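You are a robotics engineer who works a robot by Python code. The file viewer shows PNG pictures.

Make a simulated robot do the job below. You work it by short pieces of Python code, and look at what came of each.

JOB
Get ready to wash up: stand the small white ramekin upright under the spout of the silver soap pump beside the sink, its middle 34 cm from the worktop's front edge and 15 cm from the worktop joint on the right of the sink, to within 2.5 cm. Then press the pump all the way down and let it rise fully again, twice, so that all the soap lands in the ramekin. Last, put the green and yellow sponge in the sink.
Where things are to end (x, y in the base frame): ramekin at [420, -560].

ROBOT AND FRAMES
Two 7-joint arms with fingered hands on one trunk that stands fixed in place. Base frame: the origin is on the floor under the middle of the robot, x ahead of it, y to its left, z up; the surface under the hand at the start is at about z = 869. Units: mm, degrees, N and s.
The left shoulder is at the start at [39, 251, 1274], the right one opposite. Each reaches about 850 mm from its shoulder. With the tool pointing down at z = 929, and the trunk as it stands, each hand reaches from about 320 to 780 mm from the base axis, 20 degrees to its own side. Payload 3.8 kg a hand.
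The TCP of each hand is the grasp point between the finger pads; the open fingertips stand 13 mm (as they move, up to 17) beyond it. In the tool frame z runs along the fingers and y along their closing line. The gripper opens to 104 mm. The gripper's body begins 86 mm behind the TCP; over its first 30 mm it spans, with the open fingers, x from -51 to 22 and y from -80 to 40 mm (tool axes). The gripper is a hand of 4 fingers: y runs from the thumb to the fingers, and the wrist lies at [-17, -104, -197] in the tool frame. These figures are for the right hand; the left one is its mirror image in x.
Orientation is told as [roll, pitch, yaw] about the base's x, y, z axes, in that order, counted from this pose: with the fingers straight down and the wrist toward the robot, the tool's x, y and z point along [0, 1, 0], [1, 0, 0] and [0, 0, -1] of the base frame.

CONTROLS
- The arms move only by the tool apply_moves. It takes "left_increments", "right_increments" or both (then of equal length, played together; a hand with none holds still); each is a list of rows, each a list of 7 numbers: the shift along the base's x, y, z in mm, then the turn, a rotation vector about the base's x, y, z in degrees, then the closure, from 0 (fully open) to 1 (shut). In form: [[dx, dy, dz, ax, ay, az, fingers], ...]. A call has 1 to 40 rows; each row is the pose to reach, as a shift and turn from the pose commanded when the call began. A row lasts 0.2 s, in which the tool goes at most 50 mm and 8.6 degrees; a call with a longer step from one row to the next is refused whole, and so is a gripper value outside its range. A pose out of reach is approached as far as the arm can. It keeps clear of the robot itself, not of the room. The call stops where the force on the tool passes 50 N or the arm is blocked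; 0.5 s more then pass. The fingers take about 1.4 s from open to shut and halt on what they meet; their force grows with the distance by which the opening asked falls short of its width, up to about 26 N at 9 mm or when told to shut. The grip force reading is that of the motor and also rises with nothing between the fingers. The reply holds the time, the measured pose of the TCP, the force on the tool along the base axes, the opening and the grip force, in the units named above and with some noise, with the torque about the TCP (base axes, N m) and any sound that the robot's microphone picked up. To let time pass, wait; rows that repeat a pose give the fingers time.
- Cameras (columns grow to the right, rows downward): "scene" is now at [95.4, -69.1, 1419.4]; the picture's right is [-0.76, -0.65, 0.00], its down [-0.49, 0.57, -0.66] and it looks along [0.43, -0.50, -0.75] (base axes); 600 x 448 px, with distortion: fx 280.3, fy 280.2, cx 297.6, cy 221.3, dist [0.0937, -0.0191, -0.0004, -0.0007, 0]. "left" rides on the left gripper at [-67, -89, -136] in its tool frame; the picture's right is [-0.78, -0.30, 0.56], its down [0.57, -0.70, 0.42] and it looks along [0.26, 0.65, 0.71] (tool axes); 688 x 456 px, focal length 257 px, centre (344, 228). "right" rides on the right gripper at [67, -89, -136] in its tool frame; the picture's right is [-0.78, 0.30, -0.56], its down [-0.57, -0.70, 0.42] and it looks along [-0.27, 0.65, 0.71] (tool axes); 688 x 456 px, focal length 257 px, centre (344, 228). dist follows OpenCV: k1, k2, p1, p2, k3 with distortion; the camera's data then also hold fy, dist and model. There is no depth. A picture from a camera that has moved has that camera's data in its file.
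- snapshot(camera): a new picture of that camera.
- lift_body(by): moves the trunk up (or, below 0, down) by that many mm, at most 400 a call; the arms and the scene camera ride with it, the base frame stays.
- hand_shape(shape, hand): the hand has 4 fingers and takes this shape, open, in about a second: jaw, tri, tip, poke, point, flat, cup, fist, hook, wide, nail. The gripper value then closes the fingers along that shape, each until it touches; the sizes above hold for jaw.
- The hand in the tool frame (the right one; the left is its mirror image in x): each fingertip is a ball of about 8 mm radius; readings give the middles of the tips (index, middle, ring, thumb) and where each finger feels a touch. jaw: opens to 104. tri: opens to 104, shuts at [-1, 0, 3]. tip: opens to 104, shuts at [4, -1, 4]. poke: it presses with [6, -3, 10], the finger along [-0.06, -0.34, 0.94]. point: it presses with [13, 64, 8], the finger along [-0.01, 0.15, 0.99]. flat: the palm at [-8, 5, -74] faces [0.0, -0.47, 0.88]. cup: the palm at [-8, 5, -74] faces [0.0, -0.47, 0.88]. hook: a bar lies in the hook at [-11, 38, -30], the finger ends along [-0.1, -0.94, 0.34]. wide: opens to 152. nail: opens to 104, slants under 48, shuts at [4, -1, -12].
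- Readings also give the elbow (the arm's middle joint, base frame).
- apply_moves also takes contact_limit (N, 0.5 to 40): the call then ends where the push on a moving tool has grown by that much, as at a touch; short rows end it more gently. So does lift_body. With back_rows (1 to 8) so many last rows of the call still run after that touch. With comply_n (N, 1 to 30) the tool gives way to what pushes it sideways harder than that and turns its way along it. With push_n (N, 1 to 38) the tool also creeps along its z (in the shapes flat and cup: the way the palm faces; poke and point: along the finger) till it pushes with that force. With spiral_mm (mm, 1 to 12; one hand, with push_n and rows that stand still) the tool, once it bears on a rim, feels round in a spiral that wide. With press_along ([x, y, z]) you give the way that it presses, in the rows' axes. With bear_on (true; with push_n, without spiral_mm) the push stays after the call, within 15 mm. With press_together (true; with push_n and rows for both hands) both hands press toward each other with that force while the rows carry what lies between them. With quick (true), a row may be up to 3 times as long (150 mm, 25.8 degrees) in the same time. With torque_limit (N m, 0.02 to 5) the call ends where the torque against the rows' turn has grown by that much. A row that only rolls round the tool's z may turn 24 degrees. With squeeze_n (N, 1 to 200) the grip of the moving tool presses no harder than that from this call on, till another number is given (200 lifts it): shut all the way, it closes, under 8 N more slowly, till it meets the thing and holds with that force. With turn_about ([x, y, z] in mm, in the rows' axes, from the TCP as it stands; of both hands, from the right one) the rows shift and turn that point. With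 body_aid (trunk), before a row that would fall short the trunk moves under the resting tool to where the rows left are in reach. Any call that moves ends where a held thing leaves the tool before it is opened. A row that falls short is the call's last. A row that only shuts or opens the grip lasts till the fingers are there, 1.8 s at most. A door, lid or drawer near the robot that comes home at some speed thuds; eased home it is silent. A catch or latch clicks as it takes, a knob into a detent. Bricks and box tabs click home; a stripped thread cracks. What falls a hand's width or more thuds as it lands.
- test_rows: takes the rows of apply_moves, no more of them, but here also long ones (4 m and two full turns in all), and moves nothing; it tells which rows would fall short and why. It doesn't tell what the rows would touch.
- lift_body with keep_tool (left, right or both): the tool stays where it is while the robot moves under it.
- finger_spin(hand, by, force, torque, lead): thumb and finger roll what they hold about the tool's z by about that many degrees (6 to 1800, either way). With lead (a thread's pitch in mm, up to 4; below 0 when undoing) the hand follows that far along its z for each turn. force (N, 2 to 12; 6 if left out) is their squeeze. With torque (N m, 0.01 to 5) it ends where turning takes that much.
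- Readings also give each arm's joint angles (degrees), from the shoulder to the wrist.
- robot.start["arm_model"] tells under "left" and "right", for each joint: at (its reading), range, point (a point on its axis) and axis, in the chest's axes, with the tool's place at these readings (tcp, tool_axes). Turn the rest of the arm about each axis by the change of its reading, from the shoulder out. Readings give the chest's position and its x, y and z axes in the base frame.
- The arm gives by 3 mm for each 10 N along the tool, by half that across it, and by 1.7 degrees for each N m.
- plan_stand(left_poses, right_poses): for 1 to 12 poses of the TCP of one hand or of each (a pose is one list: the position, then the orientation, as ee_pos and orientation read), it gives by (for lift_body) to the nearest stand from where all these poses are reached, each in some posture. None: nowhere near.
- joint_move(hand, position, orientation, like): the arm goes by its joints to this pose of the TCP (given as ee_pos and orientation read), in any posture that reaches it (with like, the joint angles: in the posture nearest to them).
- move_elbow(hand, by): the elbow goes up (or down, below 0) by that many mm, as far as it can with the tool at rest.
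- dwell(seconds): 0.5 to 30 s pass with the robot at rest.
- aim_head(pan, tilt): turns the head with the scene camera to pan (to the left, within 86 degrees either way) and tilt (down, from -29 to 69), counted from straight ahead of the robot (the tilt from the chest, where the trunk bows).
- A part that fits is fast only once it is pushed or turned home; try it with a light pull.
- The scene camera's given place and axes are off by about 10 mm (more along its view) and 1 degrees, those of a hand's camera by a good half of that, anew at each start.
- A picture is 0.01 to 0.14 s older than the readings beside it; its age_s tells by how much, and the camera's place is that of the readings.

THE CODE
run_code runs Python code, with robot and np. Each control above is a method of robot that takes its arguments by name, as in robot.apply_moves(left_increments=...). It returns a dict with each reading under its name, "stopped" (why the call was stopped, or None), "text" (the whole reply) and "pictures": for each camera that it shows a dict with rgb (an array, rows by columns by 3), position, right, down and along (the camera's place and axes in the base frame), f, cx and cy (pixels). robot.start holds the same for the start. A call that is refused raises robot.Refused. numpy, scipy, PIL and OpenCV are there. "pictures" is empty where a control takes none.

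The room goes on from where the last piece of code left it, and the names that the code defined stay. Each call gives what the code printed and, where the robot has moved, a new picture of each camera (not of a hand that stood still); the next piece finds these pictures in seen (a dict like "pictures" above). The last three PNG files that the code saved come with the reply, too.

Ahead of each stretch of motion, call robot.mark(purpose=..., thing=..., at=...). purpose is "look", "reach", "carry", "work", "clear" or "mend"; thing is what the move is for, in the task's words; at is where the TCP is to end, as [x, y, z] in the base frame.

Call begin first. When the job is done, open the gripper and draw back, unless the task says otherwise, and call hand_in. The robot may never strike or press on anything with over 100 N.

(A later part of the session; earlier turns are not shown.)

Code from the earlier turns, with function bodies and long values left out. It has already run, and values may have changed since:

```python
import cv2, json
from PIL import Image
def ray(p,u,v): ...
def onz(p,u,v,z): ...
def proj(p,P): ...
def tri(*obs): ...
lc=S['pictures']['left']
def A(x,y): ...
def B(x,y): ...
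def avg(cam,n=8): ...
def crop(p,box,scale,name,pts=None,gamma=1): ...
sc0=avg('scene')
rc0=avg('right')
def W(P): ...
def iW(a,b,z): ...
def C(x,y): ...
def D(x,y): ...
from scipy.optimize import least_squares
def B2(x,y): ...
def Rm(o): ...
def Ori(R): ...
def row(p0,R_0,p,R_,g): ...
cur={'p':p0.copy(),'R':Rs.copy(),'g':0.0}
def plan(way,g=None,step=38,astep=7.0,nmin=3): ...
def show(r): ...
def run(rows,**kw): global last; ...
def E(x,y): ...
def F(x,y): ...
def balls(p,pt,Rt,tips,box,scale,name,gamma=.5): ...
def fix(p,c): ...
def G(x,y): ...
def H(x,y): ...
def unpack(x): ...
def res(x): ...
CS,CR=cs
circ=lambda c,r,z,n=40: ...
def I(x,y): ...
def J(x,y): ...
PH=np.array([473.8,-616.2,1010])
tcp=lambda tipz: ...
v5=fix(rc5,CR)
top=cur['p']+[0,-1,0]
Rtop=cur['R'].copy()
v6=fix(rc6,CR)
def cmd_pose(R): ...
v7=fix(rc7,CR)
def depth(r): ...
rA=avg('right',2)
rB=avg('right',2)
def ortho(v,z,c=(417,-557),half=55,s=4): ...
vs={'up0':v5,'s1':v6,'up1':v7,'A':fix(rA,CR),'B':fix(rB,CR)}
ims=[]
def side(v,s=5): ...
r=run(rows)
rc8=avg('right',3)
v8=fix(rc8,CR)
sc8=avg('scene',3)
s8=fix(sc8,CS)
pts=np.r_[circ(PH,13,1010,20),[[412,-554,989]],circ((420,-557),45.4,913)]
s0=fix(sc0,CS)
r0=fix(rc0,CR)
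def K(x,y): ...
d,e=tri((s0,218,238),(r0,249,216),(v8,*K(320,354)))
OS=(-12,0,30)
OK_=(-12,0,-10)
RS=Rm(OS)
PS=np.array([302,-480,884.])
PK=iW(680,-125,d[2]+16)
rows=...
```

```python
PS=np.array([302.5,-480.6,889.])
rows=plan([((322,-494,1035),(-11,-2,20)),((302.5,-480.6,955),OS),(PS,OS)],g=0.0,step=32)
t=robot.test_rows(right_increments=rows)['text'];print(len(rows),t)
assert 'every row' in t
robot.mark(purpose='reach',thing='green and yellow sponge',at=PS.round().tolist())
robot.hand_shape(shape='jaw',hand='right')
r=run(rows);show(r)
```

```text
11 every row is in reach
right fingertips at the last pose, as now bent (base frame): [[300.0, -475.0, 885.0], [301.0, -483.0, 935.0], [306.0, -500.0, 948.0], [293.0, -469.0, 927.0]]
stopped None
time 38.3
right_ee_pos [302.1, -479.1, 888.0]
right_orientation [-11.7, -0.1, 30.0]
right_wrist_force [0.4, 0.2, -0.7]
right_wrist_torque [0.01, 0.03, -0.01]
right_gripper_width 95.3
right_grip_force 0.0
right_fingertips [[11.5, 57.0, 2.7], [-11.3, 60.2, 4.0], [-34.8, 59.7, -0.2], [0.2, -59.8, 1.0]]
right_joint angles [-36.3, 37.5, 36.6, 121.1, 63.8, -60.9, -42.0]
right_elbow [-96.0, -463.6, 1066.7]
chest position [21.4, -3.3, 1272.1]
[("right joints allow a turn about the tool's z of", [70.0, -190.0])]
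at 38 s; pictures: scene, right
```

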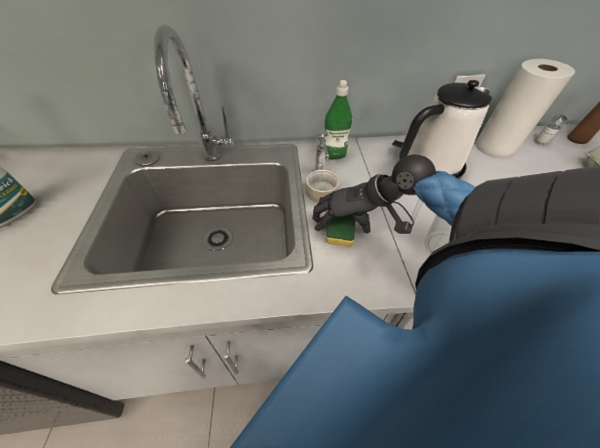

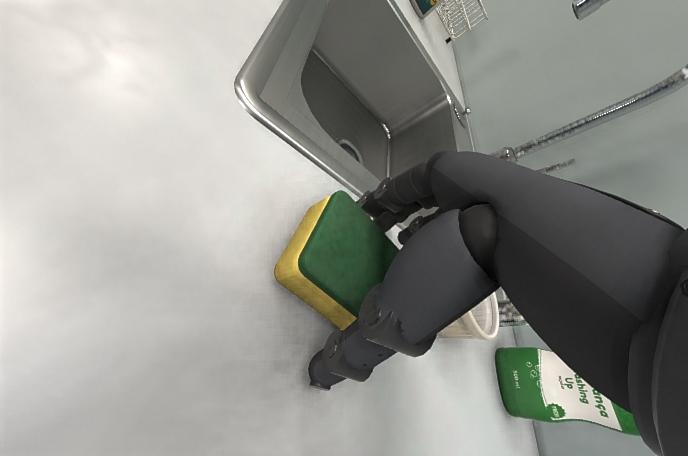

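```python
r=run([[0,0,0,0,0,0,1.0]],squeeze_n=8);show(r)
```

```text
stopped None
time 42.1
right_ee_pos [302.3, -479.8, 888.6]
right_orientation [-11.6, -0.1, 30.0]
right_wrist_force [1.0, -0.4, -0.2]
right_wrist_torque [-0.02, 0.01, -0.01]
right_gripper_width 59.4
right_grip_force 0.1
right_fingertips [[10.2, 39.7, 3.3], [-10.9, 38.8, 4.3], [-32.5, 36.7, -0.5], [-0.1, -35.9, 3.9]]
right_joint angles [-36.3, 37.6, 36.6, 121.1, 63.8, -61.0, -41.9]
right_elbow [-96.0, -463.6, 1066.7]
chest position [21.4, -3.2, 1272.1]
[('left_mean force', [0.06, 0.0, 0.36]), ('right_mean force', [-0.03, 0.03, 0.06]), ("right joints allow a turn about the tool's z of", [70.0, -190.0])]
at 42 s; pictures: scene, right
```

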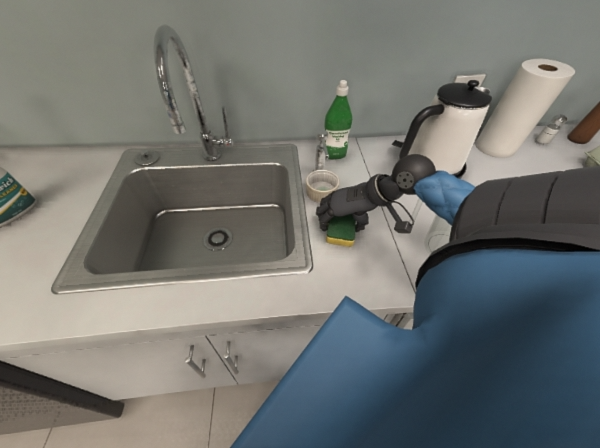

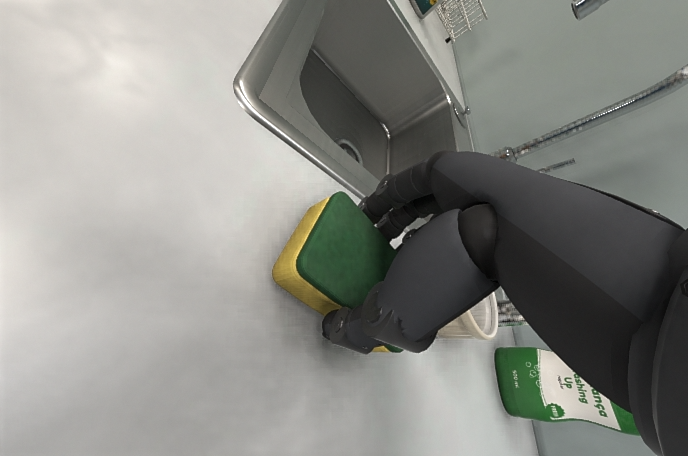

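```python
print(r['text'][r['text'].find('right_ee_pos'):])
r=run([[0,0,0,0,0,0,1.0]]*2,squeeze_n=12);show(r)
```

```text
right_ee_pos: [302.3, -479.8, 888.6]
right_orientation: [-11.6, -0.1, 30.0]
right_wrist_force: [1.0, -0.4, -0.2]
right_mean force: [-0.03, 0.03, 0.06]
right_wrist_torque: [-0.02, 0.01, -0.01]
right_gripper_width: 59.4
right_grip_force: 0.1
right_shape: jaw
right_fingertips: [[10.2, 39.7, 3.3], [-10.9, 38.8, 4.3], [-32.5, 36.7, -0.5], [-0.1, -35.9, 3.9]]
right_joint angles: [-36.3, 37.6, 36.6, 121.1, 63.8, -61.0, -41.9]
right_elbow: [-96.0, -463.6, 1066.7]
right joints allow a turn about the tool's z of: [70.0, -190.0]
trunk travel left (down, up): [-424.0, 332.0]
chest position: [21.4, -3.2, 1272.1]
chest axes: [[0.9986, 0.0001, -0.0533], [0.0, 1.0, 0.0017], [0.0533, -0.0017, 0.9986]]
head pan, tilt: [-49.2, 48.8]
stopped None
time 45.8
right_ee_pos [300.7, -480.1, 888.6]
right_orientation [-11.6, -0.1, 30.0]
right_wrist_force [-0.9, 1.2, 2.8]
right_wrist_torque [-0.06, 0.01, 0.01]
right_gripper_width 11.7
right_grip_force 12.7
right_fingertips [[6.4, 1.3, 4.4], [-11.5, 2.1, 4.5], [-29.8, 2.9, 0.9], [0.1, -37.1, 3.1]]
right_joint angles [-36.3, 37.6, 36.7, 121.2, 63.8, -61.1, -41.8]
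right_elbow [-96.7, -460.9, 1070.5]
chest position [21.2, -3.0, 1272.1]
[('left_mean force', [-0.15, -0.04, 0.08]), ('right_mean force', [-0.5, -0.16, 1.25]), ("right joints allow a turn about the tool's z of", [70.0, -190.0])]
at 46 s; pictures: scene, right
```

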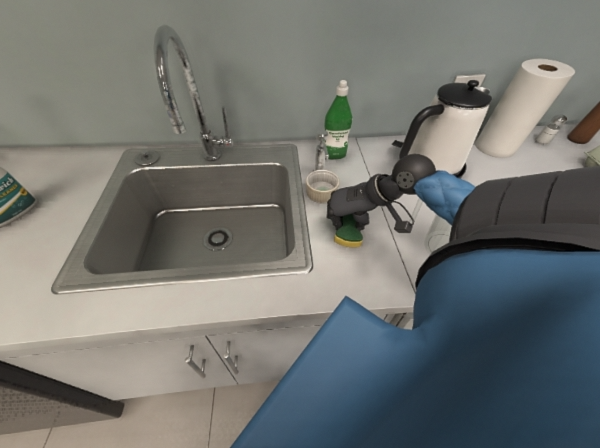

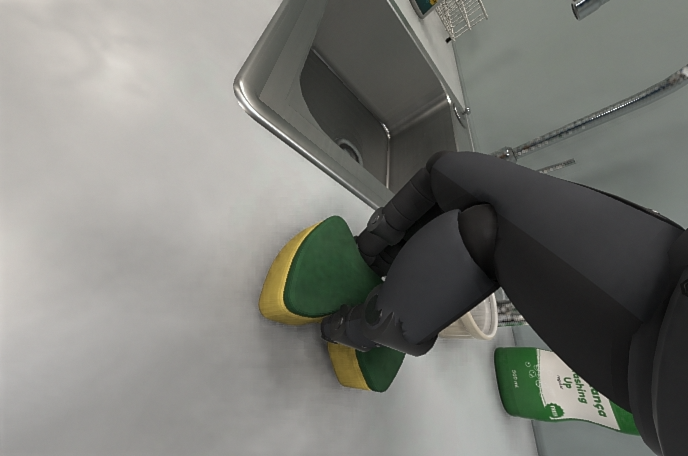

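```python
rows=plan([((312,-472,940),(-12,0,28)),((400,-415,958),(-12,0,14)),((500,-388,925),(-12,0,0)),((555,-390,835),(-12,0,-8)),((569,-392,745),OK_)],step=36)
t=robot.test_rows(right_increments=rows)['text'];print(len(rows),t)
assert 'every row' in t
robot.mark(purpose='carry',thing='green and yellow sponge',at=[569,-392,722])
r=run(rows);show(r)
```

```text
15 every row is in reach
right fingertips at the last pose, as now bent (base frame): [[572.0, -386.0, 740.0], [569.0, -404.0, 743.0], [567.0, -421.0, 750.0], [533.0, -385.0, 742.0]]
stopped None
time 49.3
right_ee_pos [570.6, -390.0, 745.1]
right_orientation [-11.9, 0.2, -9.4]
right_wrist_force [0.3, -0.3, -0.7]
right_wrist_torque [0.03, 0.0, 0.0]
right_gripper_width 5.2
right_grip_force 11.3
right_fingertips [[7.1, 1.2, 4.4], [-11.5, 2.1, 4.7], [-29.8, 2.9, 0.9], [0.9, -35.3, 3.4]]
right_joint angles [24.4, 21.7, -16.1, 66.7, 2.5, -51.7, 20.0]
right_elbow [175.7, -360.6, 1001.7]
chest position [23.5, -1.5, 1273.3]
[("right joints allow a turn about the tool's z of", [70.0, -70.0])]
at 49 s; pictures: scene, right
```

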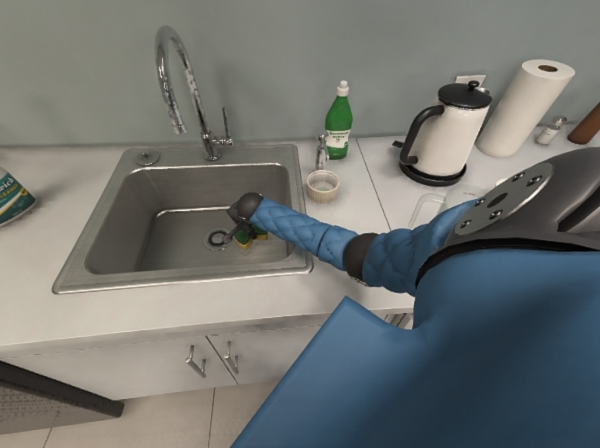

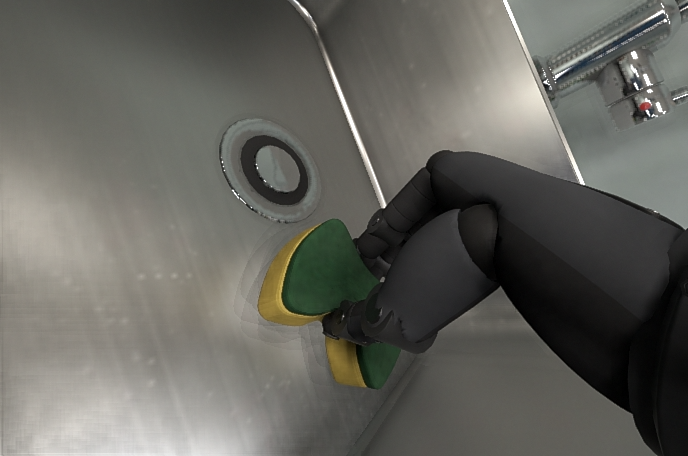

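```python
v9=fix(seen['right'],CR)
print('drain',tri((s0,218,238),(r0,249,216),(v8,*K(320,354)),(v9,271,170)))
rows=[[0,0,-z,0,0,0,1] for z in (5,10,15,19,22,25)]
r=run(rows,contact_limit=2.5);show(r)
```

```text
drain (array([ 639. , -323.1,  699.9]), [1.6, 0.4, 0.3, 1.7])
stopped None
time 50.8
right_ee_pos [569.9, -392.0, 720.5]
right_orientation [-11.7, 0.3, -10.0]
right_wrist_force [-0.6, 0.7, 2.1]
right_wrist_torque [-0.03, 0.02, 0.01]
right_gripper_width 5.2
right_grip_force 12.5
right_fingertips [[7.1, 1.2, 4.4], [-11.5, 2.1, 4.7], [-29.8, 2.9, 0.9], [0.9, -35.3, 3.4]]
right_joint angles [25.4, 20.2, -16.3, 60.5, 0.8, -47.0, 21.0]
right_elbow [179.6, -352.8, 1001.6]
chest position [23.4, -1.3, 1273.3]
[("right joints allow a turn about the tool's z of", [60.0, -60.0])]
at 51 s; pictures: scene, right
```

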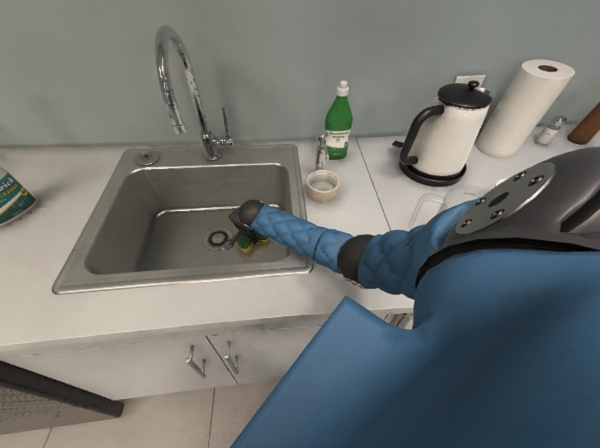

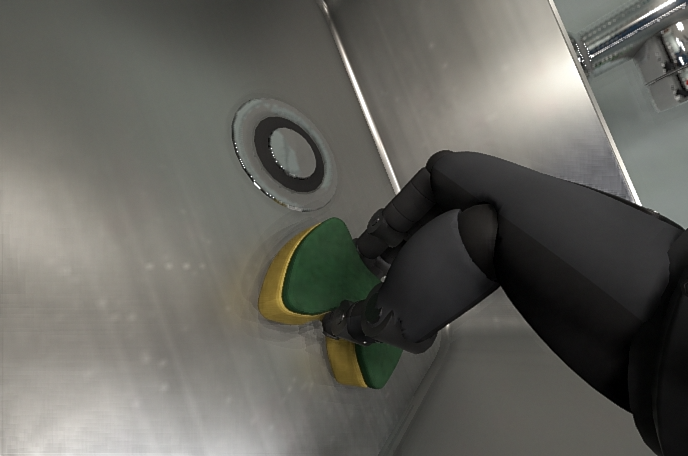

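```python
robot.mark(purpose='clear',thing='green and yellow sponge',at=[430,-380,1010])
r=run([[0,0,0,0,0,0,0.0]],squeeze_n=200);print(r['right_gripper_width'],r['right_fingertips'],r['right_wrist_force'])
rows=plan([((567,-392,790),OK_),((515,-388,915),(-8,-3,-12)),((430,-380,1010),(-4,-6,-15))],step=38)
t=robot.test_rows(right_increments=rows)['text'];print(len(rows),t)
assert 'every row' in t and r['right_gripper_width']>85
r=run(rows);show(r)
rcF=avg('right',4);vF=fix(rcF,CR);scF=avg('scene',6);sF=fix(scF,CS)
pts=np.r_[circ(PH,13,1010,20),[[412,-554,989]],circ((420,-560),45.4,913)]
crop(sF,(170,70,400,290),4,'a.png',pts=pts)
crop(vF,(0,0,688,456),2,'b.png',pts=pts)
Image.fromarray(np.hstack([np.array(Image.fromarray(p['rgb']).crop((300,50,540,290)).resize((720,720),Image.LANCZOS)) for p in (sc0,scF)])).save('c.png')
```

```text
95.7 [[12.7, 56.9, 2.6], [-10.3, 58.5, 3.9], [-34.3, 59.6, 0.8], [0.8, -61.1, 1.0]] [-0.3, -0.1, 1.4]
11 every row is in reach
right fingertips at the last pose, as now bent (base frame): [[489.0, -383.0, 1012.0], [484.0, -406.0, 1013.0], [479.0, -429.0, 1018.0], [372.0, -364.0, 1003.0]]
stopped None
time 54.9
right_ee_pos [429.5, -379.2, 1010.9]
right_orientation [-3.7, -5.7, -14.8]
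right_wrist_force [0.0, -0.1, -0.7]
right_wrist_torque [-0.01, -0.04, 0.0]
right_gripper_width 96.6
right_grip_force 0.0
right_fingertips [[12.0, 59.1, 2.5], [-10.3, 58.5, 3.9], [-35.7, 59.9, 0.2], [0.8, -61.1, 1.0]]
right_joint angles [7.2, 34.7, 6.0, 134.7, 18.7, -98.2, 27.4]
right_elbow [85.5, -439.9, 1013.5]
chest position [23.0, -1.7, 1273.2]
[("right joints allow a turn about the tool's z of", [80.0, -240.0])]
at 57 s; pictures: scene, right, a.png, b.png, c.png
```

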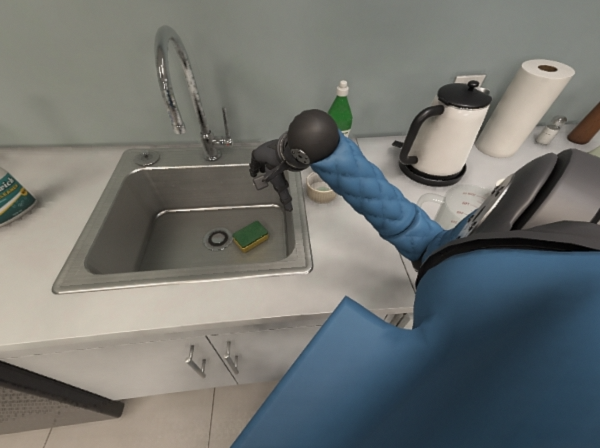

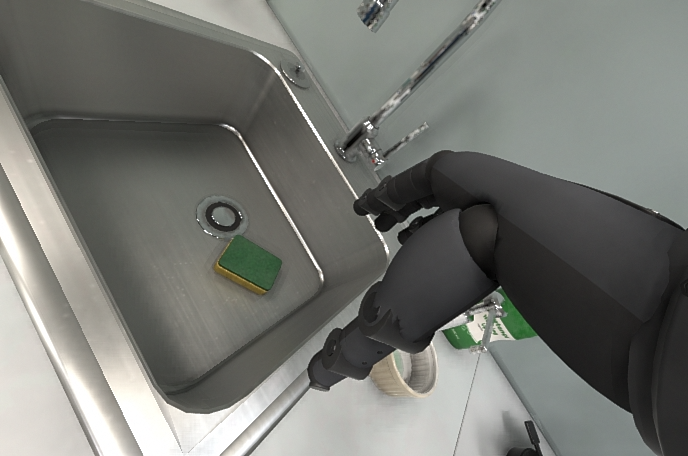

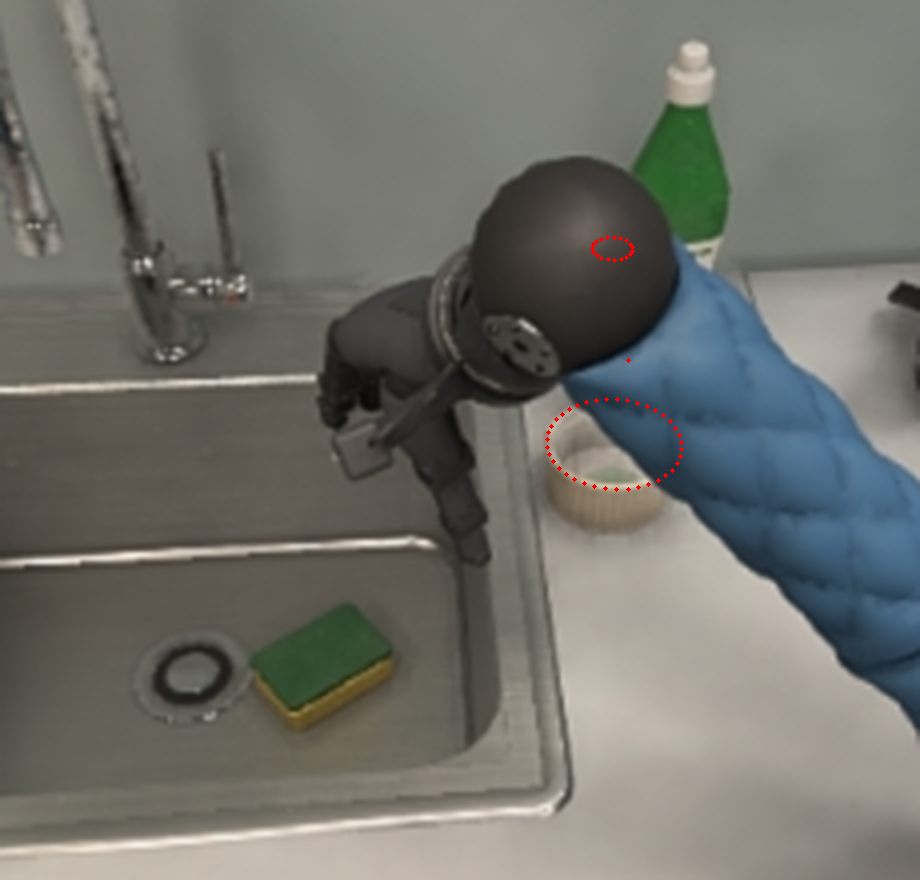

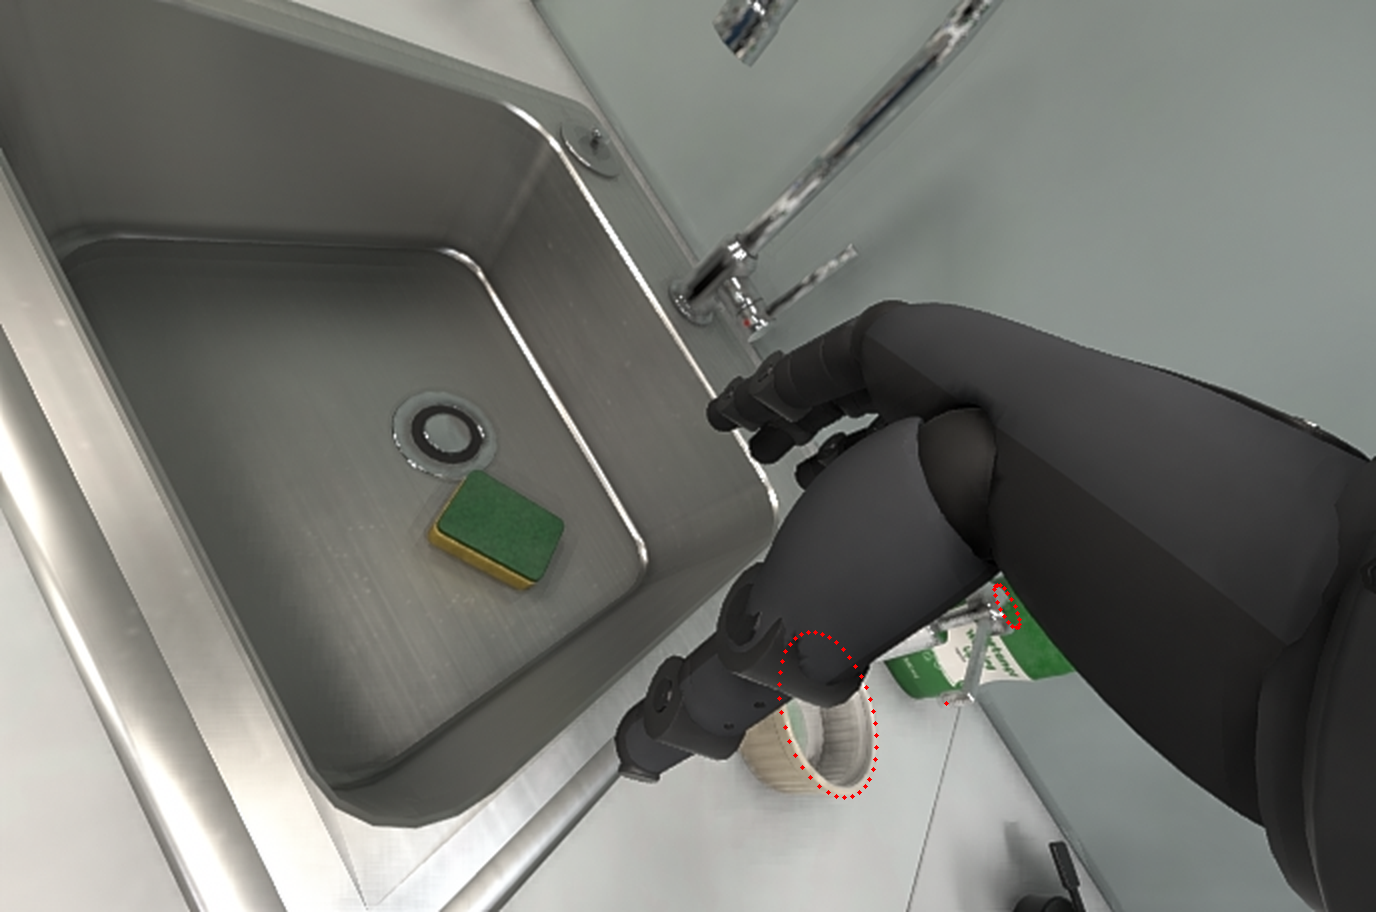

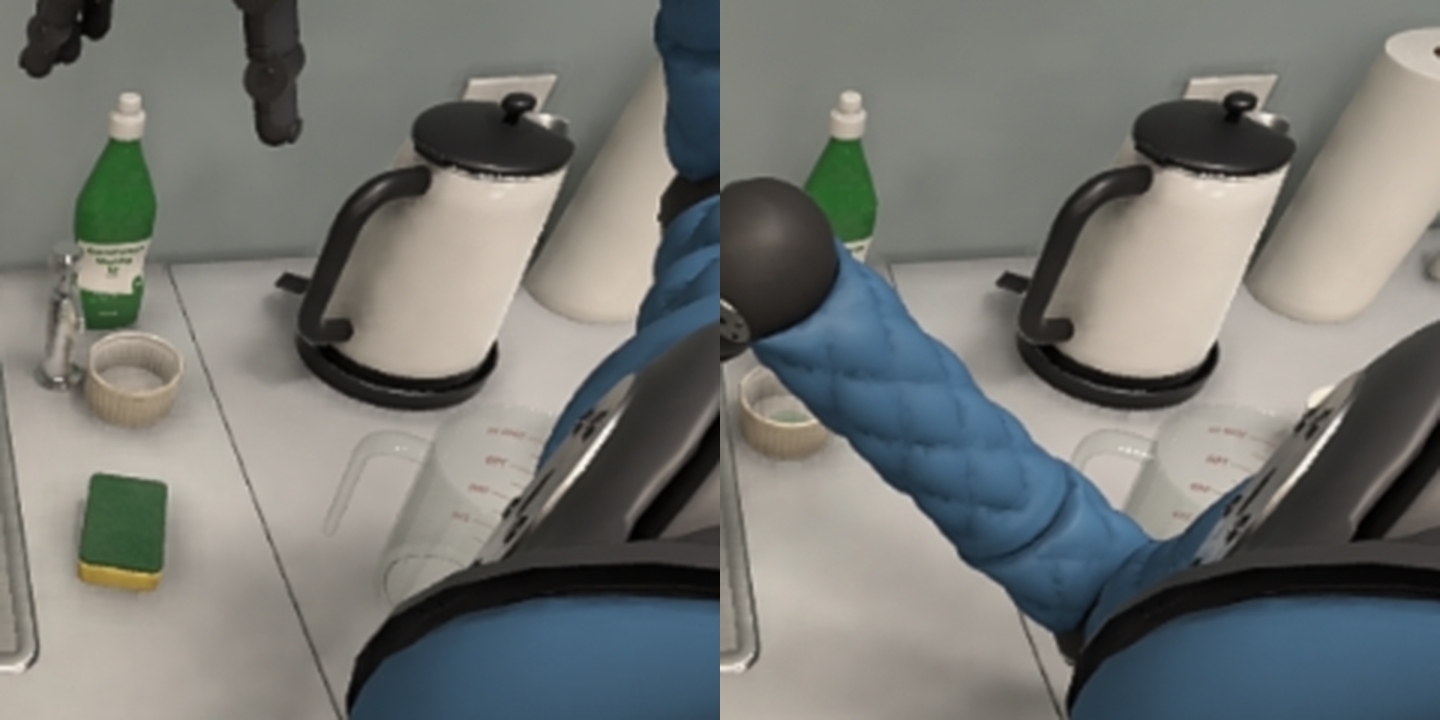

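Request:
hand_in()

```text
Handed in.
```

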